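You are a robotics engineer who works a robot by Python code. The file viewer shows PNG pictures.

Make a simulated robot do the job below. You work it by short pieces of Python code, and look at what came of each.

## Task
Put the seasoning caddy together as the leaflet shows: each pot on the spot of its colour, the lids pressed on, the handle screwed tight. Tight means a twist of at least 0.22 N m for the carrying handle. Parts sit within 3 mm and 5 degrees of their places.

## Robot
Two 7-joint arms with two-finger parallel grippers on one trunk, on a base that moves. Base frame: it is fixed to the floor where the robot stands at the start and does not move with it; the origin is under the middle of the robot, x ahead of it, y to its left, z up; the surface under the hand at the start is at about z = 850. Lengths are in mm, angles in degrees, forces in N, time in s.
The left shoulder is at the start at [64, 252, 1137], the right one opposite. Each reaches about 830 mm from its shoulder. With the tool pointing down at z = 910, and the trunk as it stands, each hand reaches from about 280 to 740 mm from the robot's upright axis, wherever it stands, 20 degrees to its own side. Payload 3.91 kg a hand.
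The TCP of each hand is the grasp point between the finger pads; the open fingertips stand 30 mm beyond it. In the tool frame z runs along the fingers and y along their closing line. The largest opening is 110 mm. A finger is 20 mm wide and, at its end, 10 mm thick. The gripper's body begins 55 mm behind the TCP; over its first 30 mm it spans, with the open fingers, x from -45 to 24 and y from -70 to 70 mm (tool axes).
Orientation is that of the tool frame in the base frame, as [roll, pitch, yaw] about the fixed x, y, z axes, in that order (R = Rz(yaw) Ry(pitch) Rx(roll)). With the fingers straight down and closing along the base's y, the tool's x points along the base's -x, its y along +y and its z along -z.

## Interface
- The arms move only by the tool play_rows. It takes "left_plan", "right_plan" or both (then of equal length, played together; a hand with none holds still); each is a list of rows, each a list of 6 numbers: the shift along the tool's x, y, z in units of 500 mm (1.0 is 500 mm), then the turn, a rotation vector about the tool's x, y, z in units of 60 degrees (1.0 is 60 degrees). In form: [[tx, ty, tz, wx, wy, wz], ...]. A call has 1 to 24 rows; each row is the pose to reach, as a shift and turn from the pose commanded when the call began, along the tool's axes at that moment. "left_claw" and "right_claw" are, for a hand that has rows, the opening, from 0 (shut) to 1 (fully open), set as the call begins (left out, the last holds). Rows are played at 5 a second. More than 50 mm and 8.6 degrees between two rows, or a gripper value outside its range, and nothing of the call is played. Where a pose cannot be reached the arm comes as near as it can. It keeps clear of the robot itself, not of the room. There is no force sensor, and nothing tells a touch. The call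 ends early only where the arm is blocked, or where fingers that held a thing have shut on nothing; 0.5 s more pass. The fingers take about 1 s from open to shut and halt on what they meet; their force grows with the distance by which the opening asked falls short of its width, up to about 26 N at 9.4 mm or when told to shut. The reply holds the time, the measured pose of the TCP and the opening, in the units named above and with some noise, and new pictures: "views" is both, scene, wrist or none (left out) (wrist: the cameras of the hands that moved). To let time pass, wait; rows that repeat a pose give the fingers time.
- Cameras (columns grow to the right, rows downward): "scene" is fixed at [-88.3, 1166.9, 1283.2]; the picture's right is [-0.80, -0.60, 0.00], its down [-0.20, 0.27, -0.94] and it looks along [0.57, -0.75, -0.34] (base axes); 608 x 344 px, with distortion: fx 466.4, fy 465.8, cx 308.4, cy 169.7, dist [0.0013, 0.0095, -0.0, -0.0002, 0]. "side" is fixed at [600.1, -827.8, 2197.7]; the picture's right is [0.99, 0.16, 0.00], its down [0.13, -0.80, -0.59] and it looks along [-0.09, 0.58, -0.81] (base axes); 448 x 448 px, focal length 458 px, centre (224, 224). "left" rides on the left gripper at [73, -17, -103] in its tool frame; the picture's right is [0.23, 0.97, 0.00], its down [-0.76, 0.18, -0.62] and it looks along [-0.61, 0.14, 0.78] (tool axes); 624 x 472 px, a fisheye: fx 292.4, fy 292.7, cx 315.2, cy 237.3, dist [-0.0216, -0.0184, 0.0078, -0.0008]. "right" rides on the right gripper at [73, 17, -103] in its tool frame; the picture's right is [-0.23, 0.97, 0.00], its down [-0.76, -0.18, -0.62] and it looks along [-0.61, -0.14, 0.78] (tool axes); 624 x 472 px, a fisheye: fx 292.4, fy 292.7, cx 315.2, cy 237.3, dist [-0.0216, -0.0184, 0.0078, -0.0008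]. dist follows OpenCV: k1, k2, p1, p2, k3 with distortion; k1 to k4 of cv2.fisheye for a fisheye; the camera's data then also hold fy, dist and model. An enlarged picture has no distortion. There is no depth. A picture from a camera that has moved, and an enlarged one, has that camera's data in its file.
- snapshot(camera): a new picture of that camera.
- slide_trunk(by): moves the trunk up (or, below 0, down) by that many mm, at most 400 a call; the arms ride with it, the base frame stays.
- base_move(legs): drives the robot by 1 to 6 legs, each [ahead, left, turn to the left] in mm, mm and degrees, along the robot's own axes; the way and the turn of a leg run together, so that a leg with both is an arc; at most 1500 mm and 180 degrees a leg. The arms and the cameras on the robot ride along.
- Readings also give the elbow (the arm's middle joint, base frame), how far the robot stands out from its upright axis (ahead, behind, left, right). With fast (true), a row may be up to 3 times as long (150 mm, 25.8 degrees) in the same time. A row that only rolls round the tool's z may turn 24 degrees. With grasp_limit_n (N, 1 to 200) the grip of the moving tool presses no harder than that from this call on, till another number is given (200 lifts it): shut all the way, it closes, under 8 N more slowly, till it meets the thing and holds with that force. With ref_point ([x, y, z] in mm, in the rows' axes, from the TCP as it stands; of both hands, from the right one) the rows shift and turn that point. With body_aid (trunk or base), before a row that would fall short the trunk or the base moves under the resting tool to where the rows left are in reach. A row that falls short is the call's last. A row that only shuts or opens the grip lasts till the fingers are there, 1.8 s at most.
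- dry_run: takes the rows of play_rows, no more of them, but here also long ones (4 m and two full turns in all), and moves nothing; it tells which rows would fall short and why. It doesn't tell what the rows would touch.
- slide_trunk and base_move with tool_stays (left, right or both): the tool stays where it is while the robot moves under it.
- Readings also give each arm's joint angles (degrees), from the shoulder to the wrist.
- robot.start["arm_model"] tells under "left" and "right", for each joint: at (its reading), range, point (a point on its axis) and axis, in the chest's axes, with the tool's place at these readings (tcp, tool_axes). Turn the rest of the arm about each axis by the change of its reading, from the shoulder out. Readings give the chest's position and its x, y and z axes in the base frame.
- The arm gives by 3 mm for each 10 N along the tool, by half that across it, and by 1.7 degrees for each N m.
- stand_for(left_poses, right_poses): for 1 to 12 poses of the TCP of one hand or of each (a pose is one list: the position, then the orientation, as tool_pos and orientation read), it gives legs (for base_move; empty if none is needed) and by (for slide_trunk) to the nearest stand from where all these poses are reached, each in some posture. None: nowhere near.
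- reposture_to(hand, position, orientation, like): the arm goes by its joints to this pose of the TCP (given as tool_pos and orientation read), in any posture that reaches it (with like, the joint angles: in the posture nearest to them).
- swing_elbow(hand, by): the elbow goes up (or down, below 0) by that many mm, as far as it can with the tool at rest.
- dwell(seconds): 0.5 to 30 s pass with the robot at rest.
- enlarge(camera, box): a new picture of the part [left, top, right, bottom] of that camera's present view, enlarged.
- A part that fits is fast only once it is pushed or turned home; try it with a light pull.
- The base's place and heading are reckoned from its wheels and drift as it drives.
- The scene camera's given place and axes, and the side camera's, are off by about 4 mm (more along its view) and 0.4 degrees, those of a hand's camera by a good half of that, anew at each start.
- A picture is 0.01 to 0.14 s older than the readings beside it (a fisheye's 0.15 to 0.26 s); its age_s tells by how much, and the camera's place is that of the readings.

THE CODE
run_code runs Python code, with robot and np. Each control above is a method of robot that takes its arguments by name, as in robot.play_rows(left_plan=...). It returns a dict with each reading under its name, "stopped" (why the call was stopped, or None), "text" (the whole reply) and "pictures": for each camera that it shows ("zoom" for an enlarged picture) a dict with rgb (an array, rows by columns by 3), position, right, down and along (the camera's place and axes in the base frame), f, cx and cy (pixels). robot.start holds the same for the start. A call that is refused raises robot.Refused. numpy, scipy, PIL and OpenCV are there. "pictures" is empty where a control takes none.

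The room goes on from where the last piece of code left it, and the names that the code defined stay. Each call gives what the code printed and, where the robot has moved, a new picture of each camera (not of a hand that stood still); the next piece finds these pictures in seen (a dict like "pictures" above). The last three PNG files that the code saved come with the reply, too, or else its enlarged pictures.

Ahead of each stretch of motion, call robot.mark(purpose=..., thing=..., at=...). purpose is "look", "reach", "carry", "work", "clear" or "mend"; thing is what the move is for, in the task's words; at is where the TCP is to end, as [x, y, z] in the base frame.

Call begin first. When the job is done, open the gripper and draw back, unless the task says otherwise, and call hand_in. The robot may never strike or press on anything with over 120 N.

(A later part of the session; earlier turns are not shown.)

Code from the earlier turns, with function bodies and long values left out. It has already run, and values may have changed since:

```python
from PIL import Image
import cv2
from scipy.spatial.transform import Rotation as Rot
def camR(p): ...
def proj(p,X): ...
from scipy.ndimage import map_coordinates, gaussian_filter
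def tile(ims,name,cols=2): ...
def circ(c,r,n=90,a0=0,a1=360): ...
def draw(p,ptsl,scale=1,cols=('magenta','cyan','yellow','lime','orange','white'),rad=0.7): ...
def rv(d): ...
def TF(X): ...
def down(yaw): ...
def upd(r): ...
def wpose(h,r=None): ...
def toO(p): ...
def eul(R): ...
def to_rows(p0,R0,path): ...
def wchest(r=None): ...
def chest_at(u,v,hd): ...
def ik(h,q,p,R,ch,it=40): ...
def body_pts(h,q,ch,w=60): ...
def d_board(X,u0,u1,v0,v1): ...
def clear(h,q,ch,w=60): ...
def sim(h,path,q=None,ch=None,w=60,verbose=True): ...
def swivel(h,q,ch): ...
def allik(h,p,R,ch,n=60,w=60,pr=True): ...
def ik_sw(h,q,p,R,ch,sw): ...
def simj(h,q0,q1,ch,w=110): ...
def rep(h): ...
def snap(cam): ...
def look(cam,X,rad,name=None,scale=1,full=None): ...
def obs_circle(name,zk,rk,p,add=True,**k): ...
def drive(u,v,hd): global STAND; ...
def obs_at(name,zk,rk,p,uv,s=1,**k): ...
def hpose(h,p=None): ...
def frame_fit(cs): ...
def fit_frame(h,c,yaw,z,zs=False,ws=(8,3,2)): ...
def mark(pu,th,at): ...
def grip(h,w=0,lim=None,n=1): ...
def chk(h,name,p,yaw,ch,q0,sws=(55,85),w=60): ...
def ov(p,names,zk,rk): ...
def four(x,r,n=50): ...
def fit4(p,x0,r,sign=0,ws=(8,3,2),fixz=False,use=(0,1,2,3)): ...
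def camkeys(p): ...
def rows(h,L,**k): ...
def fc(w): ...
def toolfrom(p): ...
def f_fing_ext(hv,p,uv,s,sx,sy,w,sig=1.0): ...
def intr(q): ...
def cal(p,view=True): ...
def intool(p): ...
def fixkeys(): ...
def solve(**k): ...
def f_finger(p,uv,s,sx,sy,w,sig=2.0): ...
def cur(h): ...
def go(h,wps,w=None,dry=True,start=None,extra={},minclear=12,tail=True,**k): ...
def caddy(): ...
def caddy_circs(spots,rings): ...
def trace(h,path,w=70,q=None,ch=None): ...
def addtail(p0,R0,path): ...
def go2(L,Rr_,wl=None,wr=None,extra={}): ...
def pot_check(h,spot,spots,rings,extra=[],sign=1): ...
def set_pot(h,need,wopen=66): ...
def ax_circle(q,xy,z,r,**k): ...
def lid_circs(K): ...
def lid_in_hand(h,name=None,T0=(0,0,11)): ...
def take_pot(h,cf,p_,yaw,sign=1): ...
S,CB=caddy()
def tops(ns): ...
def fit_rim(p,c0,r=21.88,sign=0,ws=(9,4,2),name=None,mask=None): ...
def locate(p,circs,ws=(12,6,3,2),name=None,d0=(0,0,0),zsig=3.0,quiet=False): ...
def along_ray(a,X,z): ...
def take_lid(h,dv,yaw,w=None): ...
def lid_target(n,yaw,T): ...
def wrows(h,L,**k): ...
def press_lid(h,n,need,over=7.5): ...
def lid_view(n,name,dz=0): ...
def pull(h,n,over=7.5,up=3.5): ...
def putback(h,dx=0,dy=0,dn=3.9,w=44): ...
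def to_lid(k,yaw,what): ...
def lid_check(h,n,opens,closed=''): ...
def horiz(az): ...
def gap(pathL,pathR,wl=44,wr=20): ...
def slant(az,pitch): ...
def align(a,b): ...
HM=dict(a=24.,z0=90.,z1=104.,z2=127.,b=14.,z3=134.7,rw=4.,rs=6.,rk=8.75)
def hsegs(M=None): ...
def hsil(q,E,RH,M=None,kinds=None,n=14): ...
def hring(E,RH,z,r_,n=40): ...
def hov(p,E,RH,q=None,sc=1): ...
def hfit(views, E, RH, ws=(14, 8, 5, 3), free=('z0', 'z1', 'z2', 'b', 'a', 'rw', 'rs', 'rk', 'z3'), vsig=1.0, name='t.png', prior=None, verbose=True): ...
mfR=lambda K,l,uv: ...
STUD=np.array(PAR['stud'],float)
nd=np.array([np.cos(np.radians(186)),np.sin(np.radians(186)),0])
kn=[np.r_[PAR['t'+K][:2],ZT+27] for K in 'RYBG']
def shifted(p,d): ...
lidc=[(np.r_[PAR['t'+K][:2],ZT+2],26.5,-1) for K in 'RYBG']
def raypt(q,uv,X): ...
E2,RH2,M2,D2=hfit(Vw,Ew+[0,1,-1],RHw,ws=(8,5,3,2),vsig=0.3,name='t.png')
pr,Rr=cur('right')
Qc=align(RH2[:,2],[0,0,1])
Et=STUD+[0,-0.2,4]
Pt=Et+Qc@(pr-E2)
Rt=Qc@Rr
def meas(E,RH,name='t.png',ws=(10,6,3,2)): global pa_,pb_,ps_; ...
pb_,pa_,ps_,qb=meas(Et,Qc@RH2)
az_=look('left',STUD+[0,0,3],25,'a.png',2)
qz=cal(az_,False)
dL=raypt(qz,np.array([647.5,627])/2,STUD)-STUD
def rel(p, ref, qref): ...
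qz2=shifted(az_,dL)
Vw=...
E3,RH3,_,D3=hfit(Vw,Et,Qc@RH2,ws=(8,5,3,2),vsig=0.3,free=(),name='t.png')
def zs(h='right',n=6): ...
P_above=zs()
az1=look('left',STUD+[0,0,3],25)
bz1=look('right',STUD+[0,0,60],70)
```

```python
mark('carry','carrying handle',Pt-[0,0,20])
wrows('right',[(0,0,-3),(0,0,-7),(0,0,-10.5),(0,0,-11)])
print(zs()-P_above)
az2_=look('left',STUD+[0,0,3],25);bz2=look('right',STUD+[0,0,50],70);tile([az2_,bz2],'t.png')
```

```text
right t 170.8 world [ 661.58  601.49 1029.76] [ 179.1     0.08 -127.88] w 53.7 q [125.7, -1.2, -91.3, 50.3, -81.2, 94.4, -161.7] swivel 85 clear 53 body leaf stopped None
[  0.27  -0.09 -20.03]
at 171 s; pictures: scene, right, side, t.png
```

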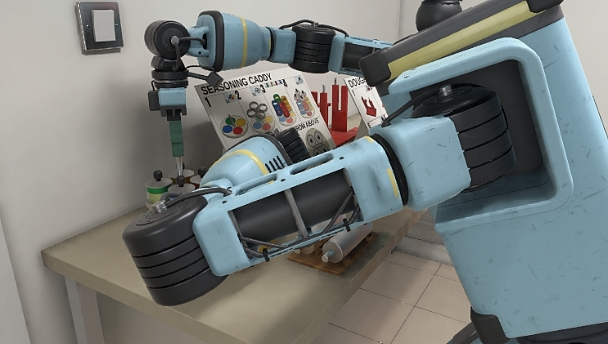

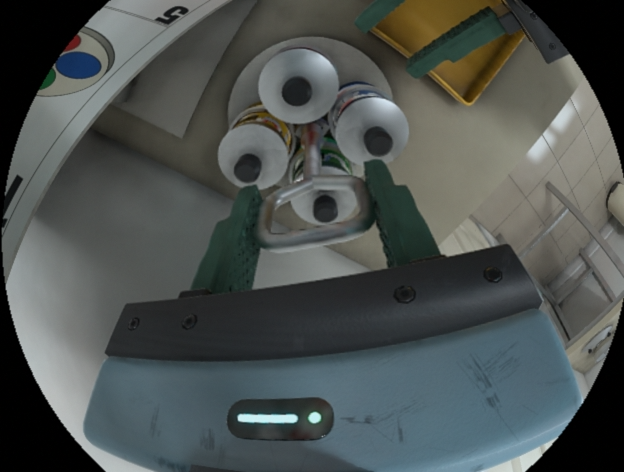

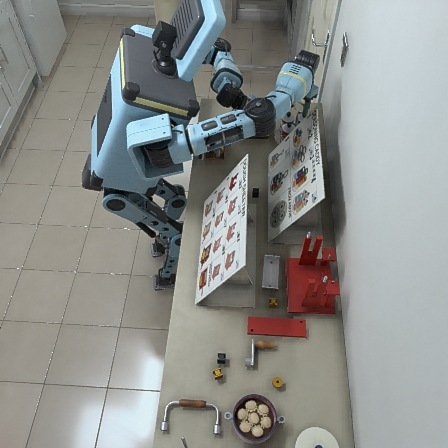

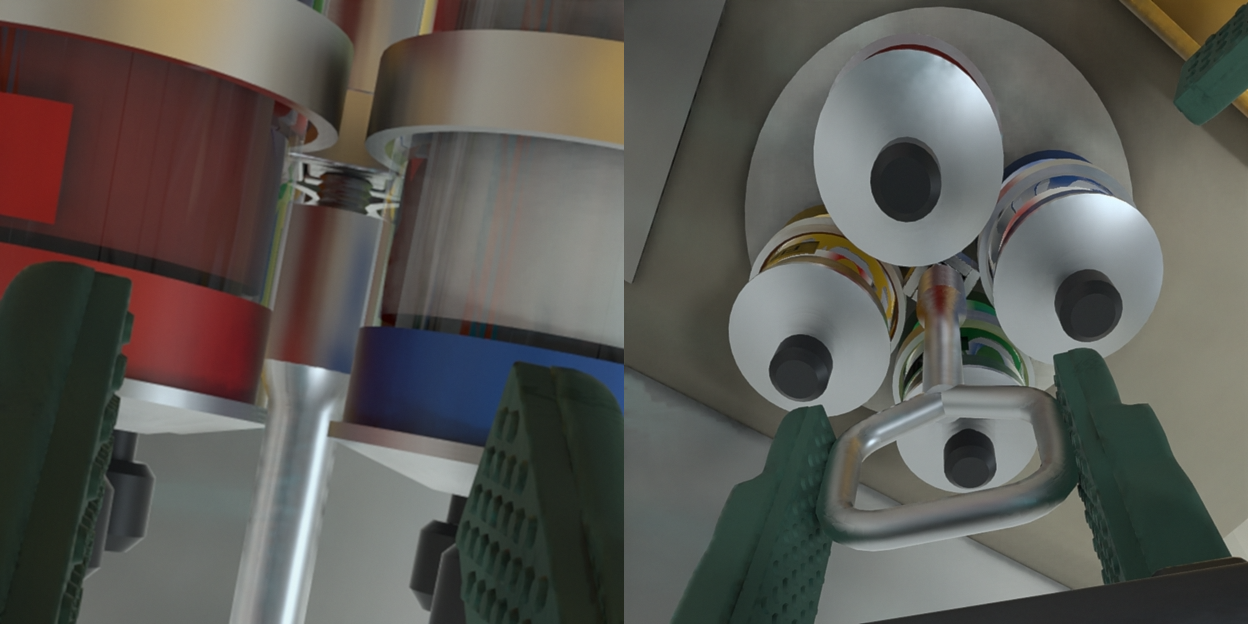

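```python
mark('work','carrying handle',Pt-[0,0,25])
wrows('right',[(0,0,-2.5),(0,0,-4.8),(0,0,-5)])
print(zs(n=10)-P_above)
az3=look('left',STUD+[0,0,3],25);bz3=look('right',STUD+[0,0,50],70);tile([az3,bz3],'t.png')
```

```text
right t 171.5 world [ 661.58  601.39 1029.66] [ 179.      0.18 -127.88] w 53.7 q [125.7, -1.2, -91.2, 50.3, -81.2, 94.3, -161.8] swivel 85 clear 53 body leaf stopped None
[ -0.25   0.06 -19.63]
at 172 s; pictures: scene, side, t.png
```

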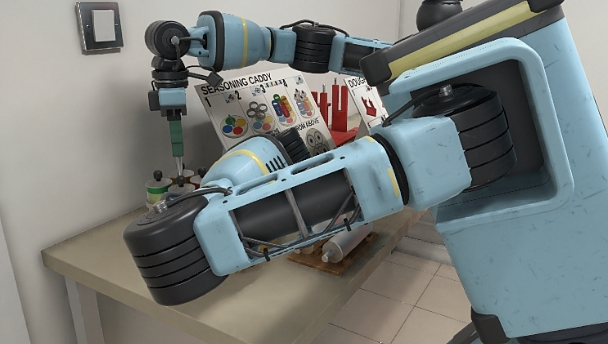

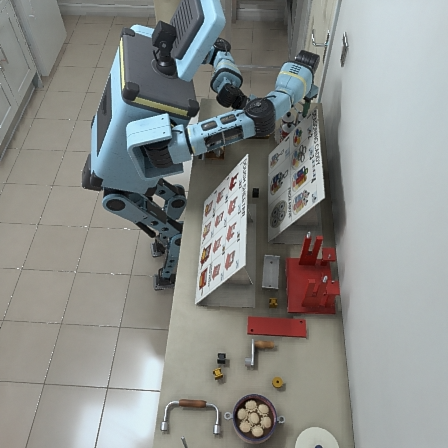

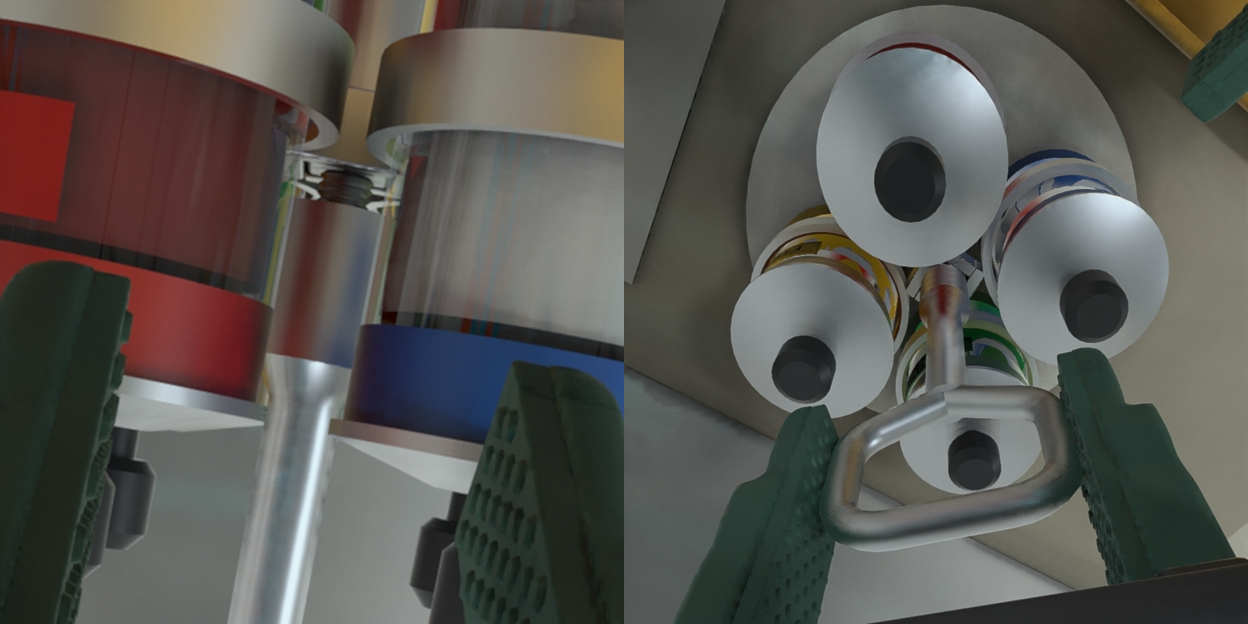

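```python
def Rmean(h='right',n=6): return Rot.from_matrix([hpose(h)[1] for _ in range(n)]).mean().as_matrix()
def turnrows(tot,dz=0,wmax=18,acc=7,aend=7):
    s_=np.linspace(0,abs(tot),2000);m=(s_[1:]+s_[:-1])/2;v=np.minimum(wmax,np.minimum(np.sqrt(2*acc*m),np.sqrt(2*aend*(s_[-1]-m))));T_=np.r_[0,np.cumsum(np.diff(s_)/v)]
    n=int(np.ceil(T_[-1]));an=np.interp(np.linspace(0,T_[-1],n+1)[1:],T_,s_)*np.sign(tot)
    ax_=Rmean().T@[0,0,-1.]
    return [tuple(np.r_[ax_*dz*a_/tot,ax_*a_]) for a_ in an]
pr=zs();Rr=Rmean();rep('right')
q_=trace('right',[(pr-[0,0,4.5],rv([0,0,-a_])@Rr) for a_ in range(0,335,15)],w=74)
```

```text
right t 171.5 world [ 661.58  601.39 1029.66] [ 179.      0.18 -127.88] w 53.7 q [125.7, -1.2, -91.2, 50.3, -81.2, 94.3, -161.8] swivel 85 clear 53 body leaf stopped None
[ 719.  532. 1024.] [ 125.   -1.  -91.   51.  -81.   94. -162.] e0 sw 85 53 body leaf
[ 719.  532. 1024.] [ 125.   -1.  -92.   51.  -81.   93. -146.] e0 sw 84 49 body leaf
[ 719.  532. 1024.] [ 126.   -1.  -92.   52.  -81.   93. -131.] e0 sw 84 53 body leaf
[ 719.  532. 1024.] [ 126.   -0.  -93.   52.  -80.   92. -116.] e0 sw 83 52 body leaf
[ 719.  532. 1024.] [ 126.   -0.  -94.   52.  -80.   92. -101.] e0 sw 82 50 body leaf
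[ 719.  532. 1024.] [127.  -0. -94.  53. -80.  91. -86.] e0 sw 82 54 upper dough
[ 719.  532. 1024.] [127.  -1. -95.  53. -79.  91. -71.] e0 sw 81 55 upper dough
[ 719.  532. 1024.] [127.  -1. -96.  53. -79.  91. -56.] e0 sw 80 56 upper dough
[ 719.  532. 1024.] [128.  -1. -96.  52. -78.  91. -41.] e0 sw 79 57 upper dough
[ 719.  532. 1024.] [128.  -1. -97.  52. -78.  91. -26.] e0 sw 78 59 upper dough
[ 719.  532. 1024.] [128.  -1. -98.  52. -77.  91. -11.] e0 sw 78 60 upper dough
[ 719.  532. 1024.] [129.  -2. -99.  51. -76.  91.   4.] e0 sw 77 57 cam wall
[ 719.  532. 1024.] [ 129.   -2. -100.   51.  -75.   91.   18.] e0 sw 76 42 cam wall
[ 719.  532. 1024.] [ 129.   -2. -100.   50.  -74.   91.   33.] e0 sw 75 33 cam wall
[ 719.  532. 1024.] [ 129.   -3. -101.   50.  -73.   91.   47.] e0 sw 74 31 cam wall
[ 719.  532. 1024.] [ 130.   -3. -102.   49.  -72.   90.   62.] e0 sw 73 30 cam wall
[ 719.  532. 1024.] [ 130.   -3. -103.   49.  -71.   90.   77.] e0 sw 72 36 cam wall
[ 719.  532. 1024.] [ 130.   -3. -104.   49.  -70.   90.   91.] e0 sw 71 44 cam leaf
[ 719.  532. 1024.] [ 131.   -3. -104.   49.  -69.   89.  106.] e0 sw 71 30 cam leaf
[ 719.  532. 1024.] [ 131.   -3. -105.   49.  -68.   89.  121.] e0 sw 69 29 cam leaf
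[ 719.  532. 1024.] [ 132.   -3. -106.   49.  -67.   88.  136.] e0 sw 68 34 cam leaf
[ 719.  532. 1024.] [ 132.   -3. -108.   49.  -65.   87.  151.] e0 sw 67 50 cam leaf
[ 719.  532. 1024.] [ 133.   -3. -109.   50.  -64.   86.  165.] e0 sw 66 69 cam leaf
at 172 s; pictures: none, as the robot has not moved
```

```python
mark('work','carrying handle',pr-[0,0,1])
rw=turnrows(180);print(len(rw),np.round(rw[-1],1))
try:
    r=rows('right',rw)
except robot.Refused as e:
    print('refused',e)
print(zs(n=10)-P_above,eul(Rmean()))
az4=look('left',STUD+[0,0,3],25);bz4=look('right',STUD+[0,0,50],70);tile([az4,bz4],'t.png')
```

```text
13 [  0.   -0.    0.    0.4  -3.6 180. ]
right t 174.5 world [ 661.14  602.27 1027.96] [178.2    0.02  52.12] w 53.7 q [129.9, -2.4, -99.7, 50.6, -75.1, 91.1, 18.3] swivel 75 clear 43 cam wall stopped None
[  0.17   0.97 -19.69] [178.23   0.09  51.97]
at 174 s; pictures: scene, right, side, t.png
```

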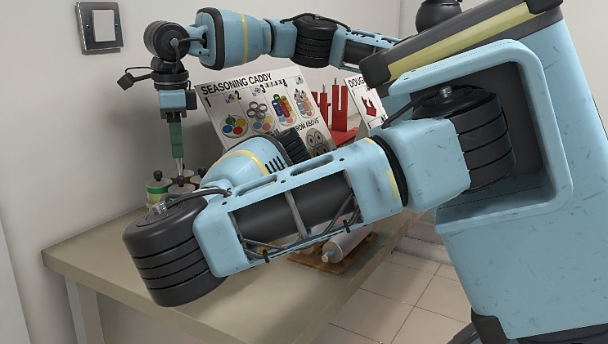

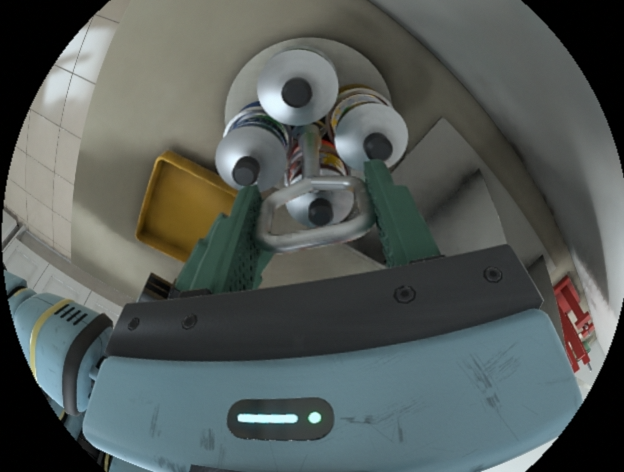

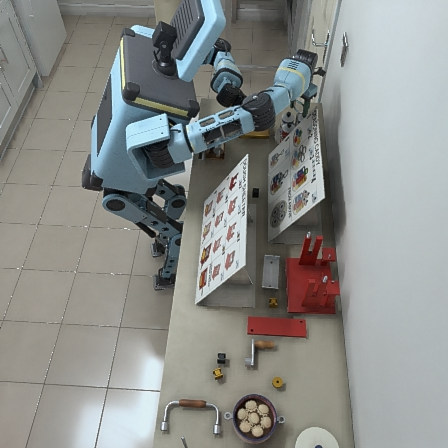

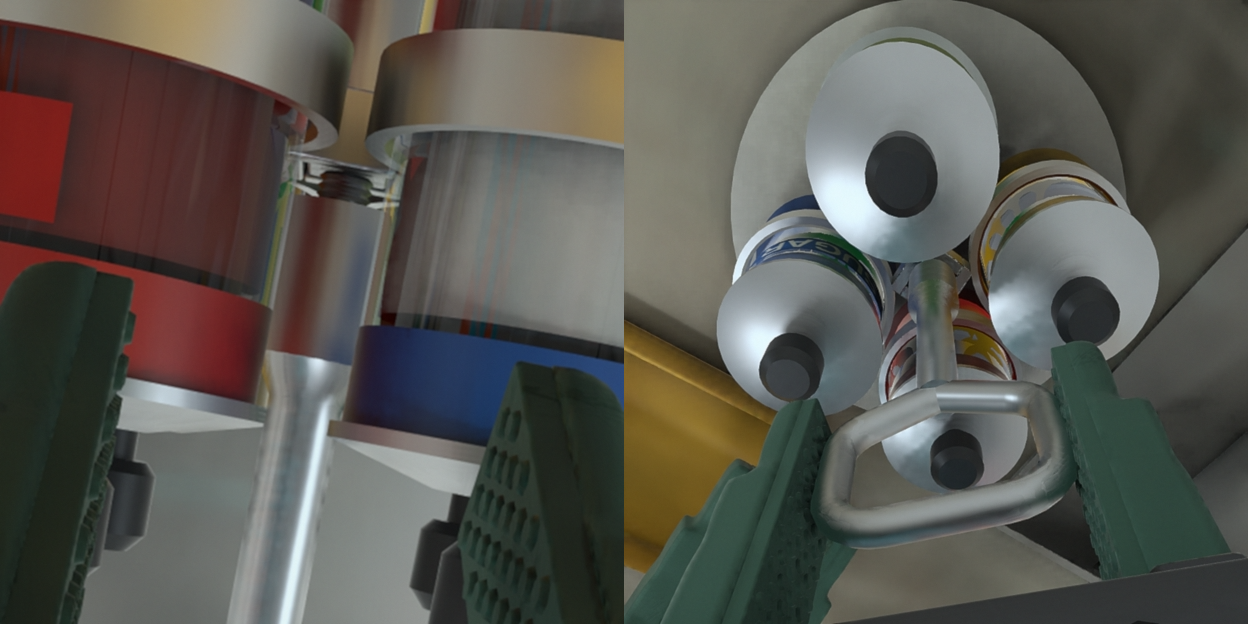

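```python
def rect(p,sc=20):
    q=rel(p,az_,qz2);e=np.cross([0,0,1],nd)
    ys,zs_=np.meshgrid(np.arange(-10,10,1/sc),np.arange(40,-6,-1/sc))
    X=STUD-[0,0,20]+ys[...,None]*e+zs_[...,None]*[0,0,1.]+nd*8.5
    uv=proj(q,X.reshape(-1,3)).reshape(*ys.shape,2).astype(np.float32)-0.5
    return cv2.remap(p['rgb'],uv[...,0],uv[...,1],cv2.INTER_CUBIC)
def gapz(p):
    im=rect(p).astype(float);pf=gaussian_filter(im[:,160:240].mean(1),(2,0));g=np.linalg.norm(np.gradient(pf,axis=0),axis=1);z=40-np.arange(len(g))/20
    m=(z>21)&(z<30);return round(z[m][g[m].argmax()],2)
print([gapz(p_) for p_ in(az2_,az3,az4)])
tile([Image.fromarray(rect(p_)) for p_ in(az2_,az3,az4)],'t.png',3)
```

```text
[np.float64(27.9), np.float64(27.2), np.float64(26.8)]
at 174 s; pictures: t.png
```

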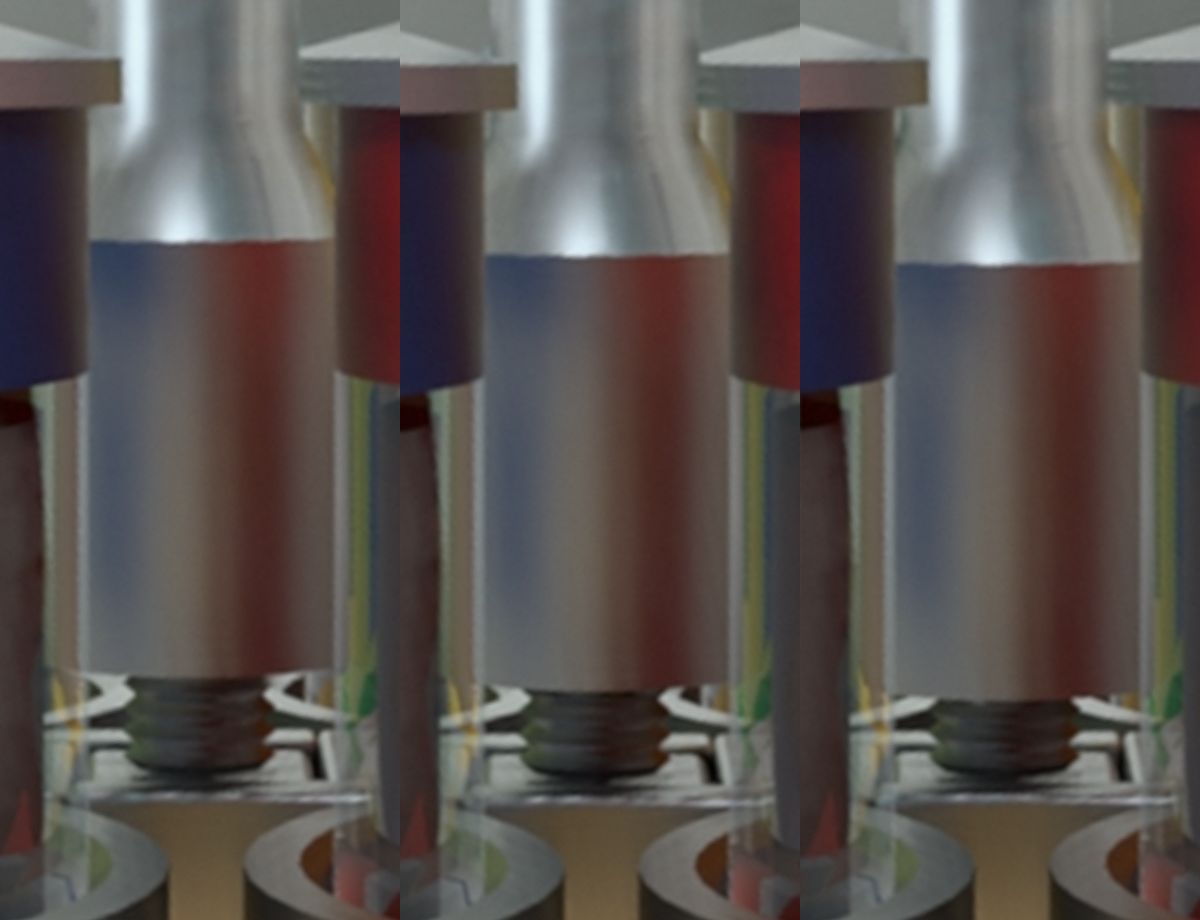

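```python
def toolreg(name=None):
    p_=look('right',STUD+[0,0,45],72);d=locate(p_,[lidc[0],lidc[1],lidc[3],(CB,79.9,-1)],zsig=1.5,quiet=True);P_,R_=hpose('right',p_)
    e,Rh_,_,_=hfit([(p_,intool(p_),lambda K,l,uv:(K!='side')&(K!='end'))],np.array([-0.2,-1.4,125.4]),rv([0.7,0,0])@np.diag([-1,1,-1.]),ws=(7,4,3,2),free=(),vsig=0.01,name=name,prior=[1,2,1,2,2,5],verbose=False)
    print('TCP-stud',(P_-d-STUD).round(2),'eul',eul(R_),'| in tool: end',e.round(2),'loop',(e+Rh_@[0,0,113]).round(2),'twist %.2f'%np.degrees(np.arctan2(-Rh_[0,1],Rh_[1,1])))
    return P_-d,R_,p_
P_,R_,p_=toolreg('t.png')
e,Rh_,_,_=hfit([(pb_,intool(pb_),lambda K,l,uv:(K!='side')&(K!='end'))],np.array([-0.2,-1.4,125.4]),rv([0.7,0,0])@np.diag([-1,1,-1.]),ws=(7,4,3,2),free=(),vsig=0.01,name=None,prior=[1,2,1,2,2,5],verbose=False)
print('free-hanging: end',e.round(2),'loop',(e+Rh_@[0,0,113]).round(2),'twist %.2f'%np.degrees(np.arctan2(-Rh_[0,1],Rh_[1,1])))
```

```text
TCP-stud [ -0.78   1.5  109.16] eul [178.23   0.09  51.97] | in tool: end [ -0.65  -3.5  124.07] loop [-0.66  0.11 11.12] twist -0.10
free-hanging: end [ -0.42  -1.19 125.34] loop [-1.13 -0.05 12.35] twist -0.25
at 174 s; pictures: t.png
```

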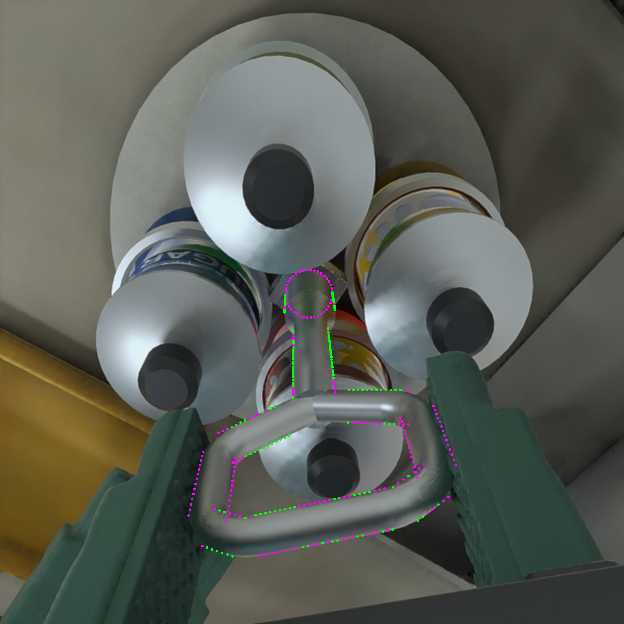

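```python
def turnrows(tot,dp=(0,0,0),fix=0,wmax=20,acc=8,aend=8):
    s_=np.linspace(0,abs(tot),2000);m=(s_[1:]+s_[:-1])/2;v=np.minimum(wmax,np.minimum(np.sqrt(2*acc*m),np.sqrt(2*aend*(s_[-1]-m))));T_=np.r_[0,np.cumsum(np.diff(s_)/v)]
    n=int(np.ceil(T_[-1]));an=np.interp(np.linspace(0,T_[-1],n+1)[1:],T_,s_)*np.sign(tot)
    R0=Rmean();cv=Rot.from_matrix(align(R0[:,2],[0,0,-1])).as_rotvec()*fix;out=[]
    for a_ in an:
        R1=rv([0,0,-a_])@Rot.from_rotvec(cv*a_/tot).as_matrix()@R0;w_=np.degrees(Rot.from_matrix(R0.T@R1).as_rotvec())
        if w_[2]*a_<0: m_=np.linalg.norm(w_);w_=w_/m_*(m_-360)
        out.append(tuple(np.r_[R0.T@np.array(dp,float)*a_/tot,w_]))
    return out
mark('work','carrying handle',pr-[0,0,1])
rw=turnrows(90,(0.5,-0.6,-0.3),fix=0.8);print(len(rw),np.round(rw[-1],1))
r=rows('right',rw)
P_,R_,p_=toolreg()
az5=look('left',STUD+[0,0,3],25);print(gapz(az5));tile([az5,p_],'t.png')
```

```text
7 [-0.2  0.8  0.3  1.2 -1.6 90. ]
right t 176.2 world [ 661.76  601.8  1028.66] [178.98   0.3  -37.98] w 53.5 q [131.6, -3.3, -105.2, 48.4, -67.8, 89.4, 105.8] swivel 69 clear 31 cam leaf stopped None
TCP-stud [  1.16  -0.41 109.01] eul [178.87   0.23 -38.17] | in tool: end [ -0.8   -2.53 124.93] loop [-1.21  0.07 11.96] twist 0.26
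26.65
at 176 s; pictures: scene, right, side, t.png
```

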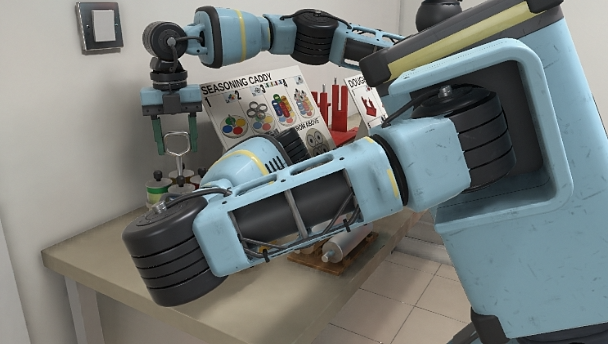

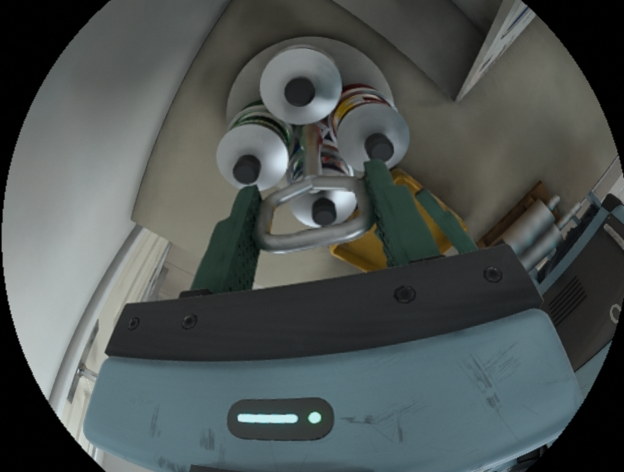

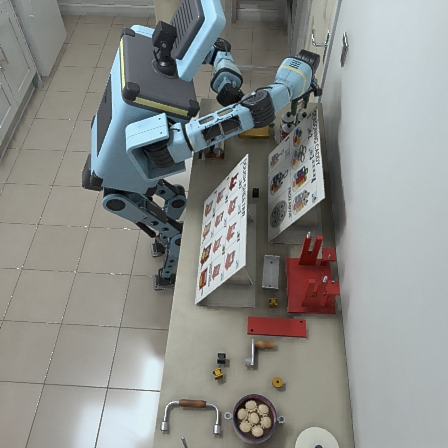

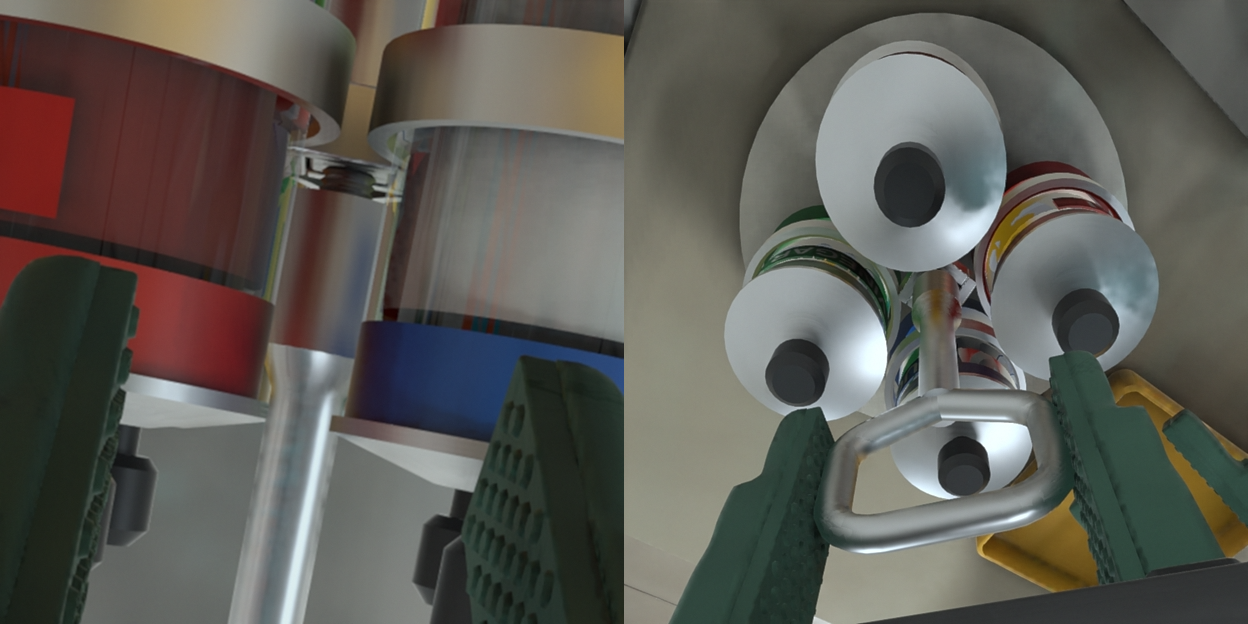

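```python
def rect2(p,sc=20):
    q=rel(p,az_,qz2);e=np.cross([0,0,1],nd)
    ys,zs_=np.meshgrid(np.arange(-25,25,1/sc),np.arange(40,-20,-1/sc))
    X=STUD-[0,0,20]+ys[...,None]*e+zs_[...,None]*[0,0,1.]+nd*8.5
    uv=proj(q,X.reshape(-1,3)).reshape(*ys.shape,2).astype(np.float32)-0.5
    return cv2.remap(p['rgb'],uv[...,0],uv[...,1],cv2.INTER_CUBIC)
REF=rect2(az3)
def gapz(p):
    im=rect2(p);out=[]
    for (r0,r1,c0,c1),mg in[((800,1100,150,850),60),((200,300,420,580),150)]:
        sub=im[r0-mg:r1+mg,c0-60:c1+60];m=cv2.matchTemplate(sub,REF[r0:r1,c0:c1],cv2.TM_CCOEFF_NORMED);i,j=np.unravel_index(m.argmax(),m.shape);out.append(((i-mg)/20,(j-60)/20,round(float(m.max()),2)))
    pf=gaussian_filter(im[:,460:540].astype(float).mean(1),(2,0));g=np.linalg.norm(np.gradient(pf,axis=0),axis=1);z=40-np.arange(len(g))/20;m=(z>21)&(z<30)
    return 'shoulder %.2f'%(z[m][g[m].argmax()]+out[0][0]),'down %.2f'%(out[1][0]-out[0][0]),'ring side %.2f'%out[0][1]
for p__ in(az2_,az3,az4,az5): print(gapz(p__))
tile([Image.fromarray(rect2(p__)[:,300:700]) for p__ in(az3,az4,az5)],'t.png',3)
```

```text
('shoulder 27.70', 'down -0.50', 'ring side 0.25')
('shoulder 27.20', 'down 0.00', 'ring side 0.00')
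('shoulder 26.70', 'down 0.55', 'ring side 0.55')
('shoulder 26.35', 'down 0.85', 'ring side 0.70')
at 176 s; pictures: t.png
```

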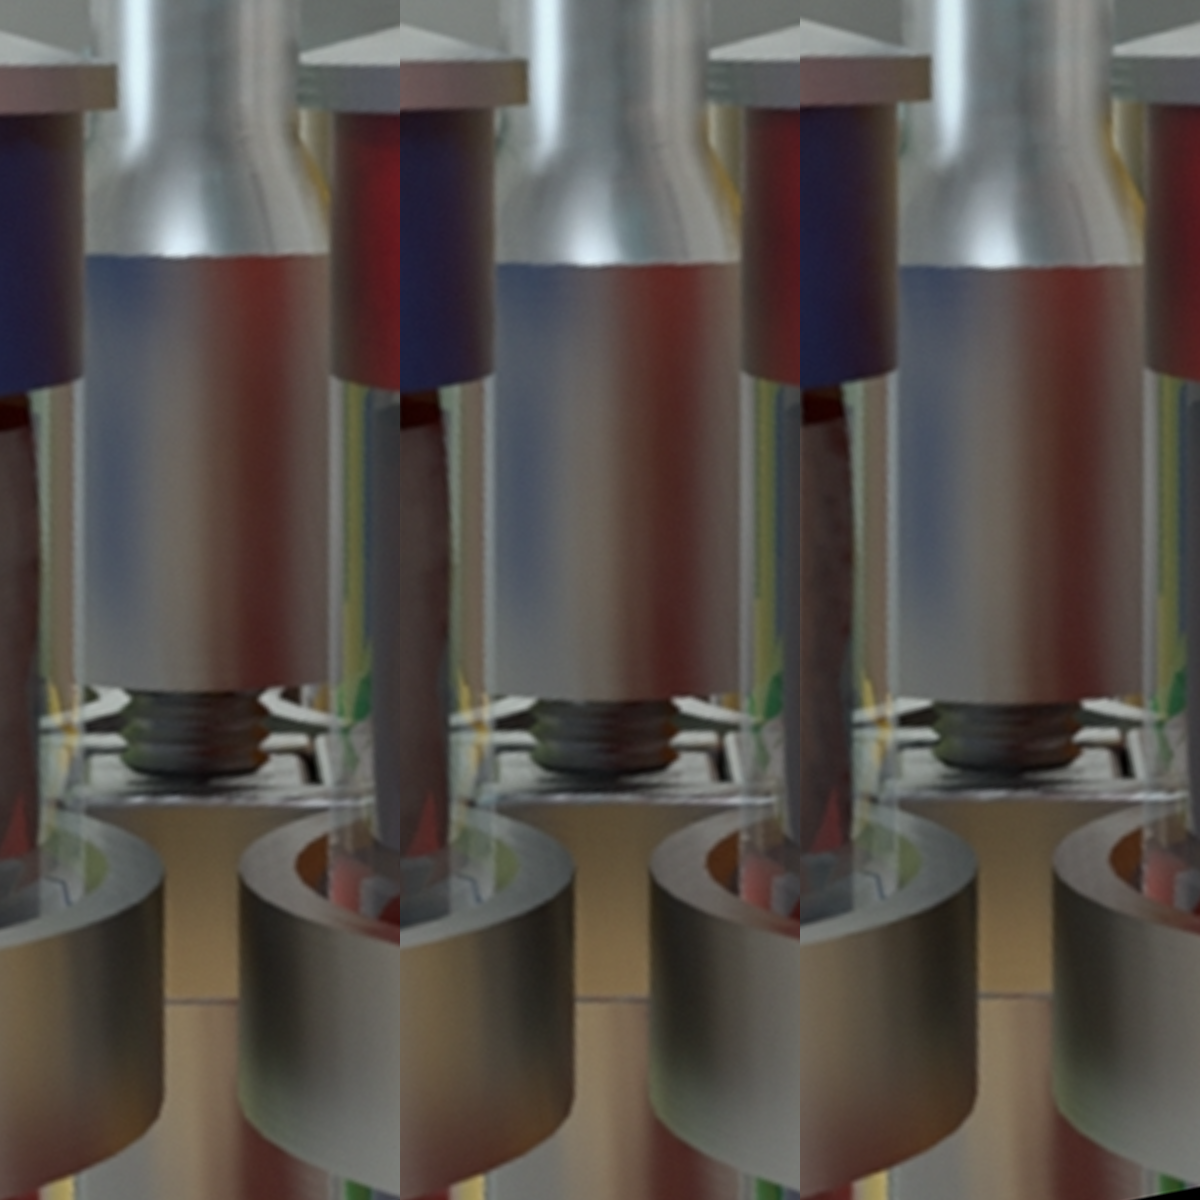

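```python
LOG=[];TOT=270
def gapn(p):
    im=rect2(p);r0,r1,c0,c1,mg=800,1100,150,850,60
    m=cv2.matchTemplate(im[r0-mg:r1+mg,c0-140:c1+140],REF[r0:r1,c0:c1],cv2.TM_CCOEFF_NORMED);i,j=np.unravel_index(m.argmax(),m.shape)
    pf=gaussian_filter(im[:,460:540].astype(float).mean(1),(2,0));g=np.linalg.norm(np.gradient(pf,axis=0),axis=1);z=40-np.arange(len(g))/20;k=(z>20)&(z<30)
    return z[k][g[k].argmax()]+(i-mg)/20-21.8,(j-140)/20,float(m.max())
def step(an,dp=None,fix=0,**k):
    global TOT,azl
    y0=eul(wpose('right')[1])[2]
    r=rows('right',turnrows(an,(0,0,-1.25*an/360) if dp is None else dp,fix,**k));TOT+=an
    dy=(y0-eul(wpose('right')[1])[2]-an+180)%360-180
    azl=look('left',STUD+[0,0,3],25);g,sd_,mt=gapn(azl);LOG.append((TOT,g,sd_,mt,dy));print('  total %d gap %.2f ring side %.2f match %.2f lag %.2f'%(TOT,g,sd_,mt,-dy))
    return abs(sd_)<2.5 and mt>0.85 and not r['stopped'] and dy>-0.6
mark('work','carrying handle',pr-[0,0,1])
print(step(60,(-0.4,0.2,-0.2),fix=0.5))
P_,R_,p_=toolreg();tile([azl,p_],'t.png')
```

```text
right t 177.7 world [ 661.58  601.39 1028.36] [179.09   0.59 -97.98] w 53.5 q [133.5, -2.4, -108.9, 50.5, -63.5, 85.8, 165.7] swivel 65 clear 69 cam leaf stopped None
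  total 330 gap 4.35 ring side 0.35 match 0.99 lag -0.00
True
TCP-stud [  0.31  -0.57 111.32] eul [179.08   0.64 -98.14] | in tool: end [  0.75  -1.77 123.2 ] loop [-0.23  0.04 10.22] twist -0.13
at 178 s; pictures: scene, right, side, t.png
```

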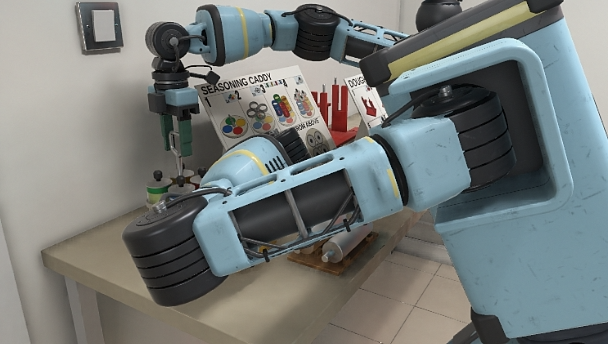

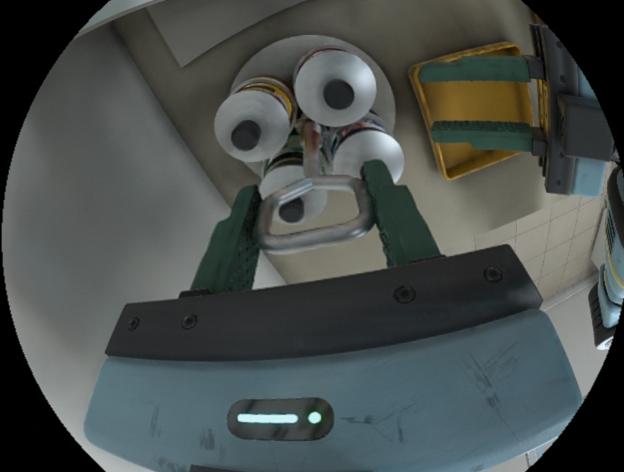

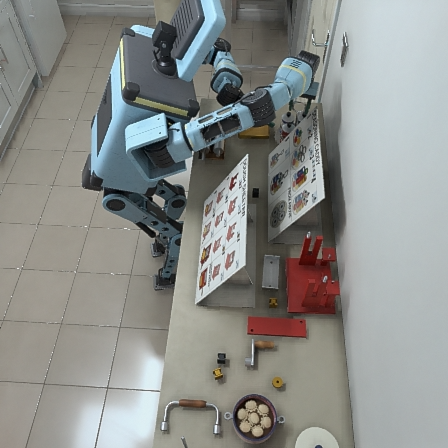

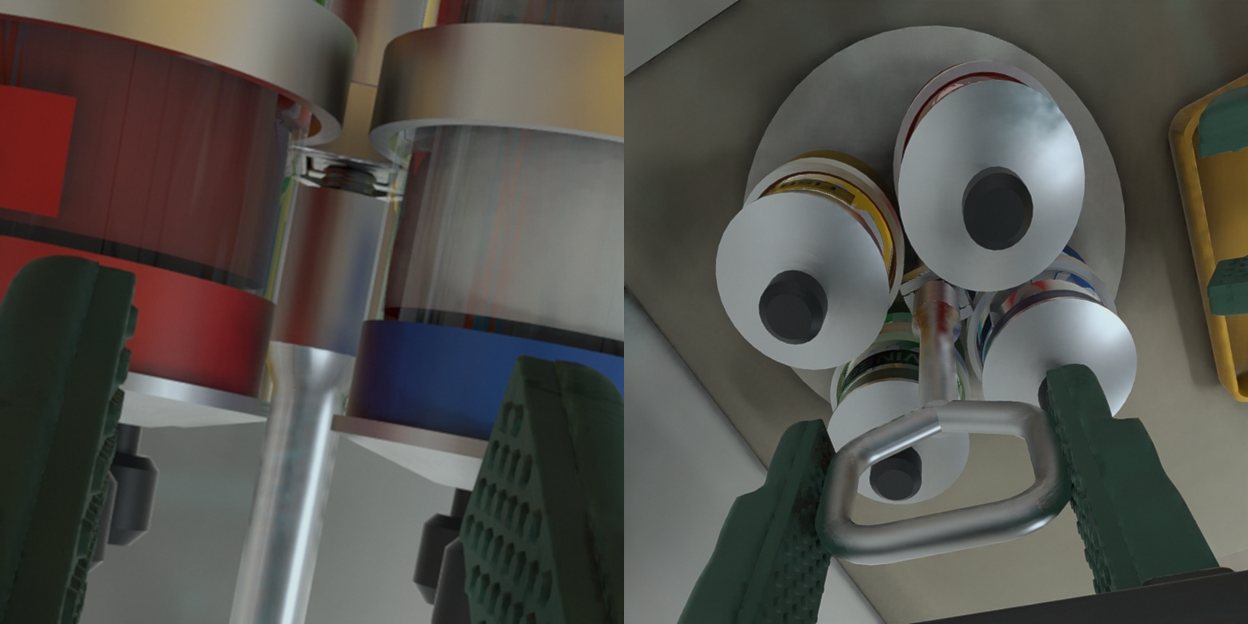

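```python
def back(an=-180,dp=(0,0,0),fix=0):
    return rows('right',[(0,0,0,0,0,0)]+turnrows(an,dp,fix,wmax=23.5,acc=12,aend=10),right_claw=70/110)
mark('work','carrying handle',pr-[0,0,2])
r=back(-180,(0,0,1.5),fix=1.0)
P_,R_,p_=toolreg('t.png');azl=look('left',STUD+[0,0,3],25);print(gapn(azl))
```

```text
right t 180.5 world [ 661.54  602.19 1023.16] [179.11  -0.09  82.52] w 69.7 q [128.3, -1.0, -97.2, 52.2, -77.2, 90.9, -11.4] swivel 78 clear 57 upper dough stopped None
TCP-stud [  2.02  -2.21 105.05] eul [179.11  -0.24  82.38] | in tool: end [ -3.09  -2.92 123.88] loop [ 0.4  -0.09 10.97] twist 2.45
(np.float64(4.399999999999999), np.float64(0.45), 0.9937111139297485)
at 180 s; pictures: scene, right, side, t.png
```

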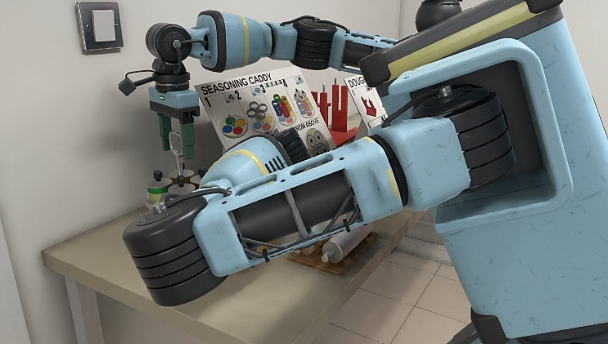

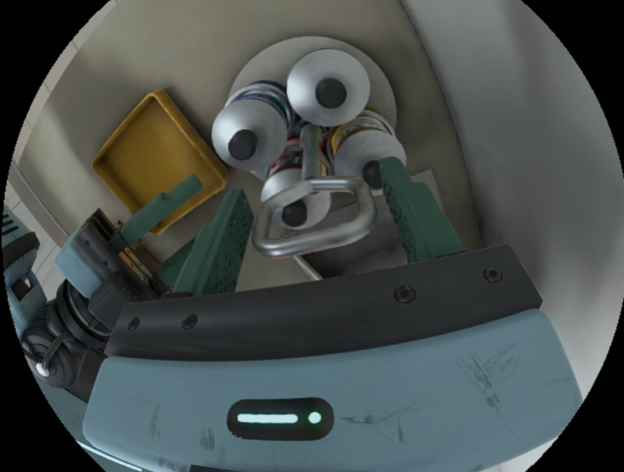

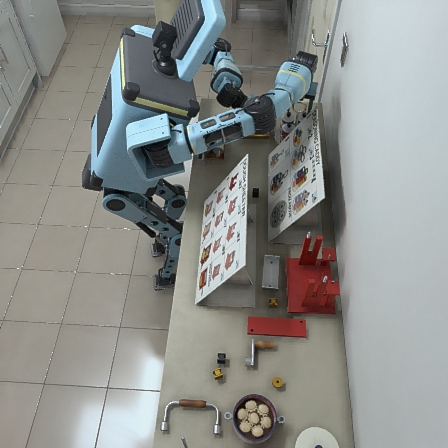

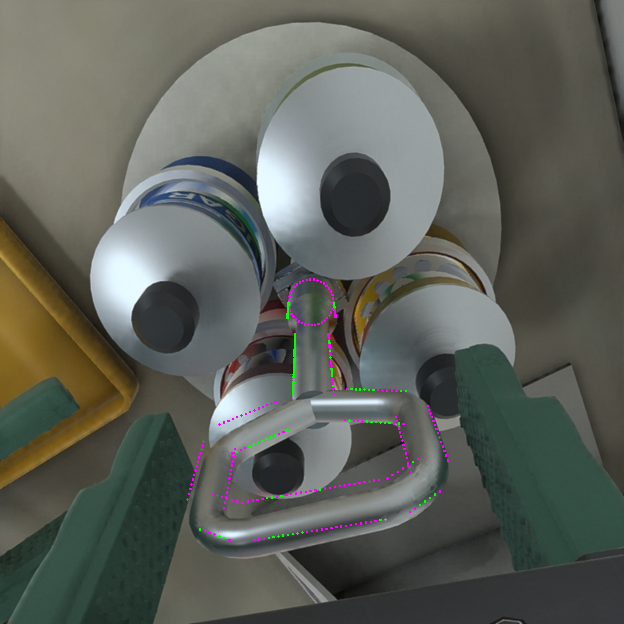

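```python
def inhand(z0,name=None,ws=(12,8,5,3,2)):
    p_=look('right',STUD+[0,0,60],55)
    e,Rh_,_,_=hfit([(p_,intool(p_),lambda K,l,uv:(K!='side')&(K!='end'))],np.array([-0.2,-1.4,z0]),rv([0.5,0,0])@np.diag([-1,1,-1.]),ws=ws,free=(),vsig=0.01,name=name,prior=[1.5,2,.7,1,2,5],verbose=False)
    lp=e+Rh_@[0,0,113];print('in tool: end',e.round(2),'loop',lp.round(2),'twist %.2f'%np.degrees(np.arctan2(-Rh_[0,1],Rh_[1,1])));return e,lp
zz=zs(n=10);print(zz,eul(Rmean()))
e,lp=inhand(zz[2]-898.66-4.4,'t.png')
sz=look('scene',STUD+[0,0,70],120,'s.png',2)
```

```text
[ 660.96  600.1  1023.89] [179.11  -0.24  82.38]
in tool: end [ -0.06  -1.77 119.92] loop [ 0.85 -0.04  6.94] twist -2.56
at 180 s; pictures: t.png, s.png
```

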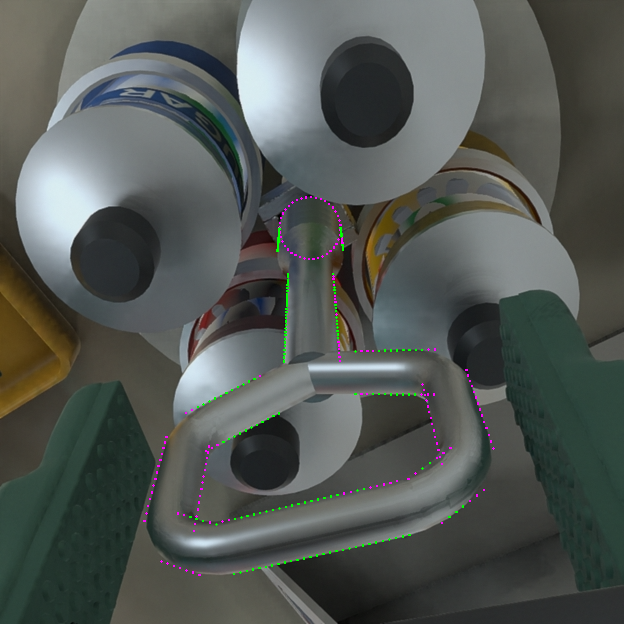

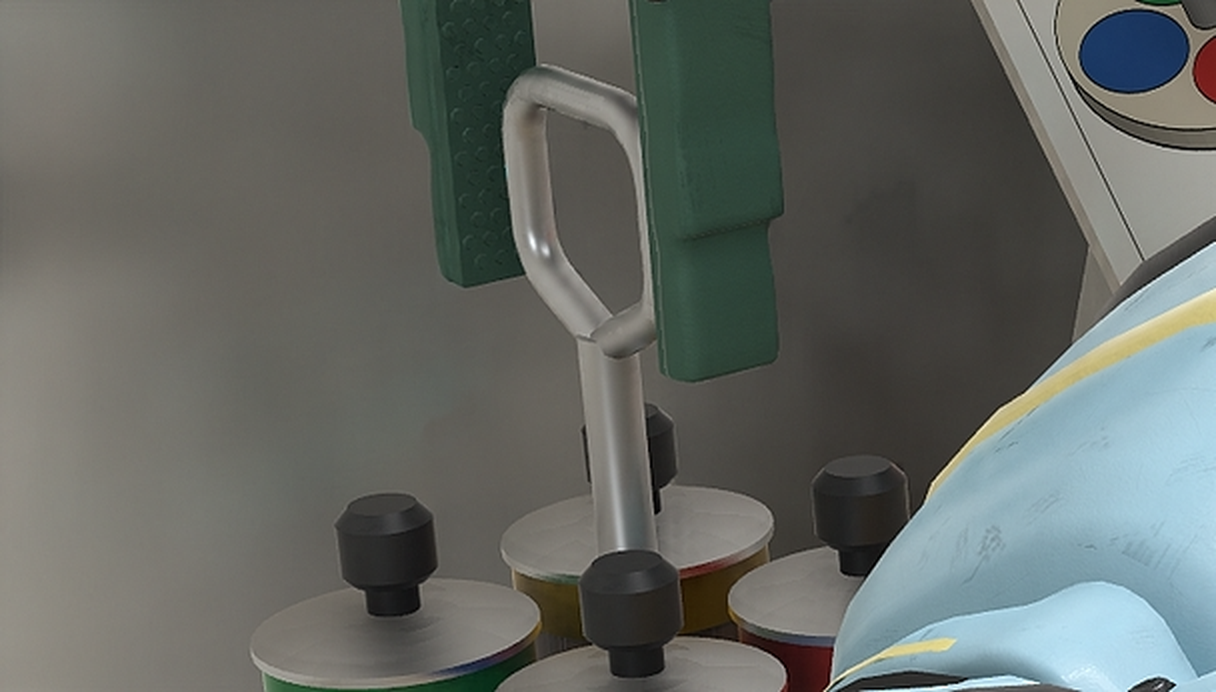

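```python
mark('work','carrying handle',zz-[0,0,0.6])
grip('right',0)
for k_ in range(3):
    ok=step(60,(0,0,-1.5 if k_==0 else -0.2))
    if not ok: break
bz=look('right',STUD+[0,0,45],72);tile([azl,bz],'t.png')
```

```text
right t 181.4 world [ 661.64  602.19 1023.36] [179.71  -0.29  82.22] w 53.9 q [128.1, -1.1, -97.0, 51.7, -76.8, 91.2, -11.4] swivel 79 clear 57 upper dough stopped None
right t 182.9 world [ 661.23  602.37 1023.06] [180.    -0.48  22.02] w 53.9 q [130.0, -1.5, -101.3, 51.7, -72.7, 89.1, 48.2] swivel 74 clear 32 cam wall stopped None
  total 390 gap 4.10 ring side 0.65 match 0.99 lag -0.20
right t 184.4 world [ 661.04  602.26 1023.36] [-179.72   -0.7   -37.68] w 53.6 q [131.4, -2.2, -104.6, 51.3, -69.8, 87.7, 107.4] swivel 70 clear 30 cam leaf stopped None
  total 450 gap 3.95 ring side 0.45 match 0.99 lag 0.30
right t 185.9 world [ 661.32  602.58 1022.96] [-179.21   -1.11  -97.98] w 53.8 q [134.4, -4.0, -112.1, 50.0, -62.5, 85.5, 165.8] swivel 62 clear 72 body wall stopped None
  total 510 gap 3.60 ring side 0.45 match 0.99 lag -0.30
at 186 s; pictures: scene, right, side, t.png
```

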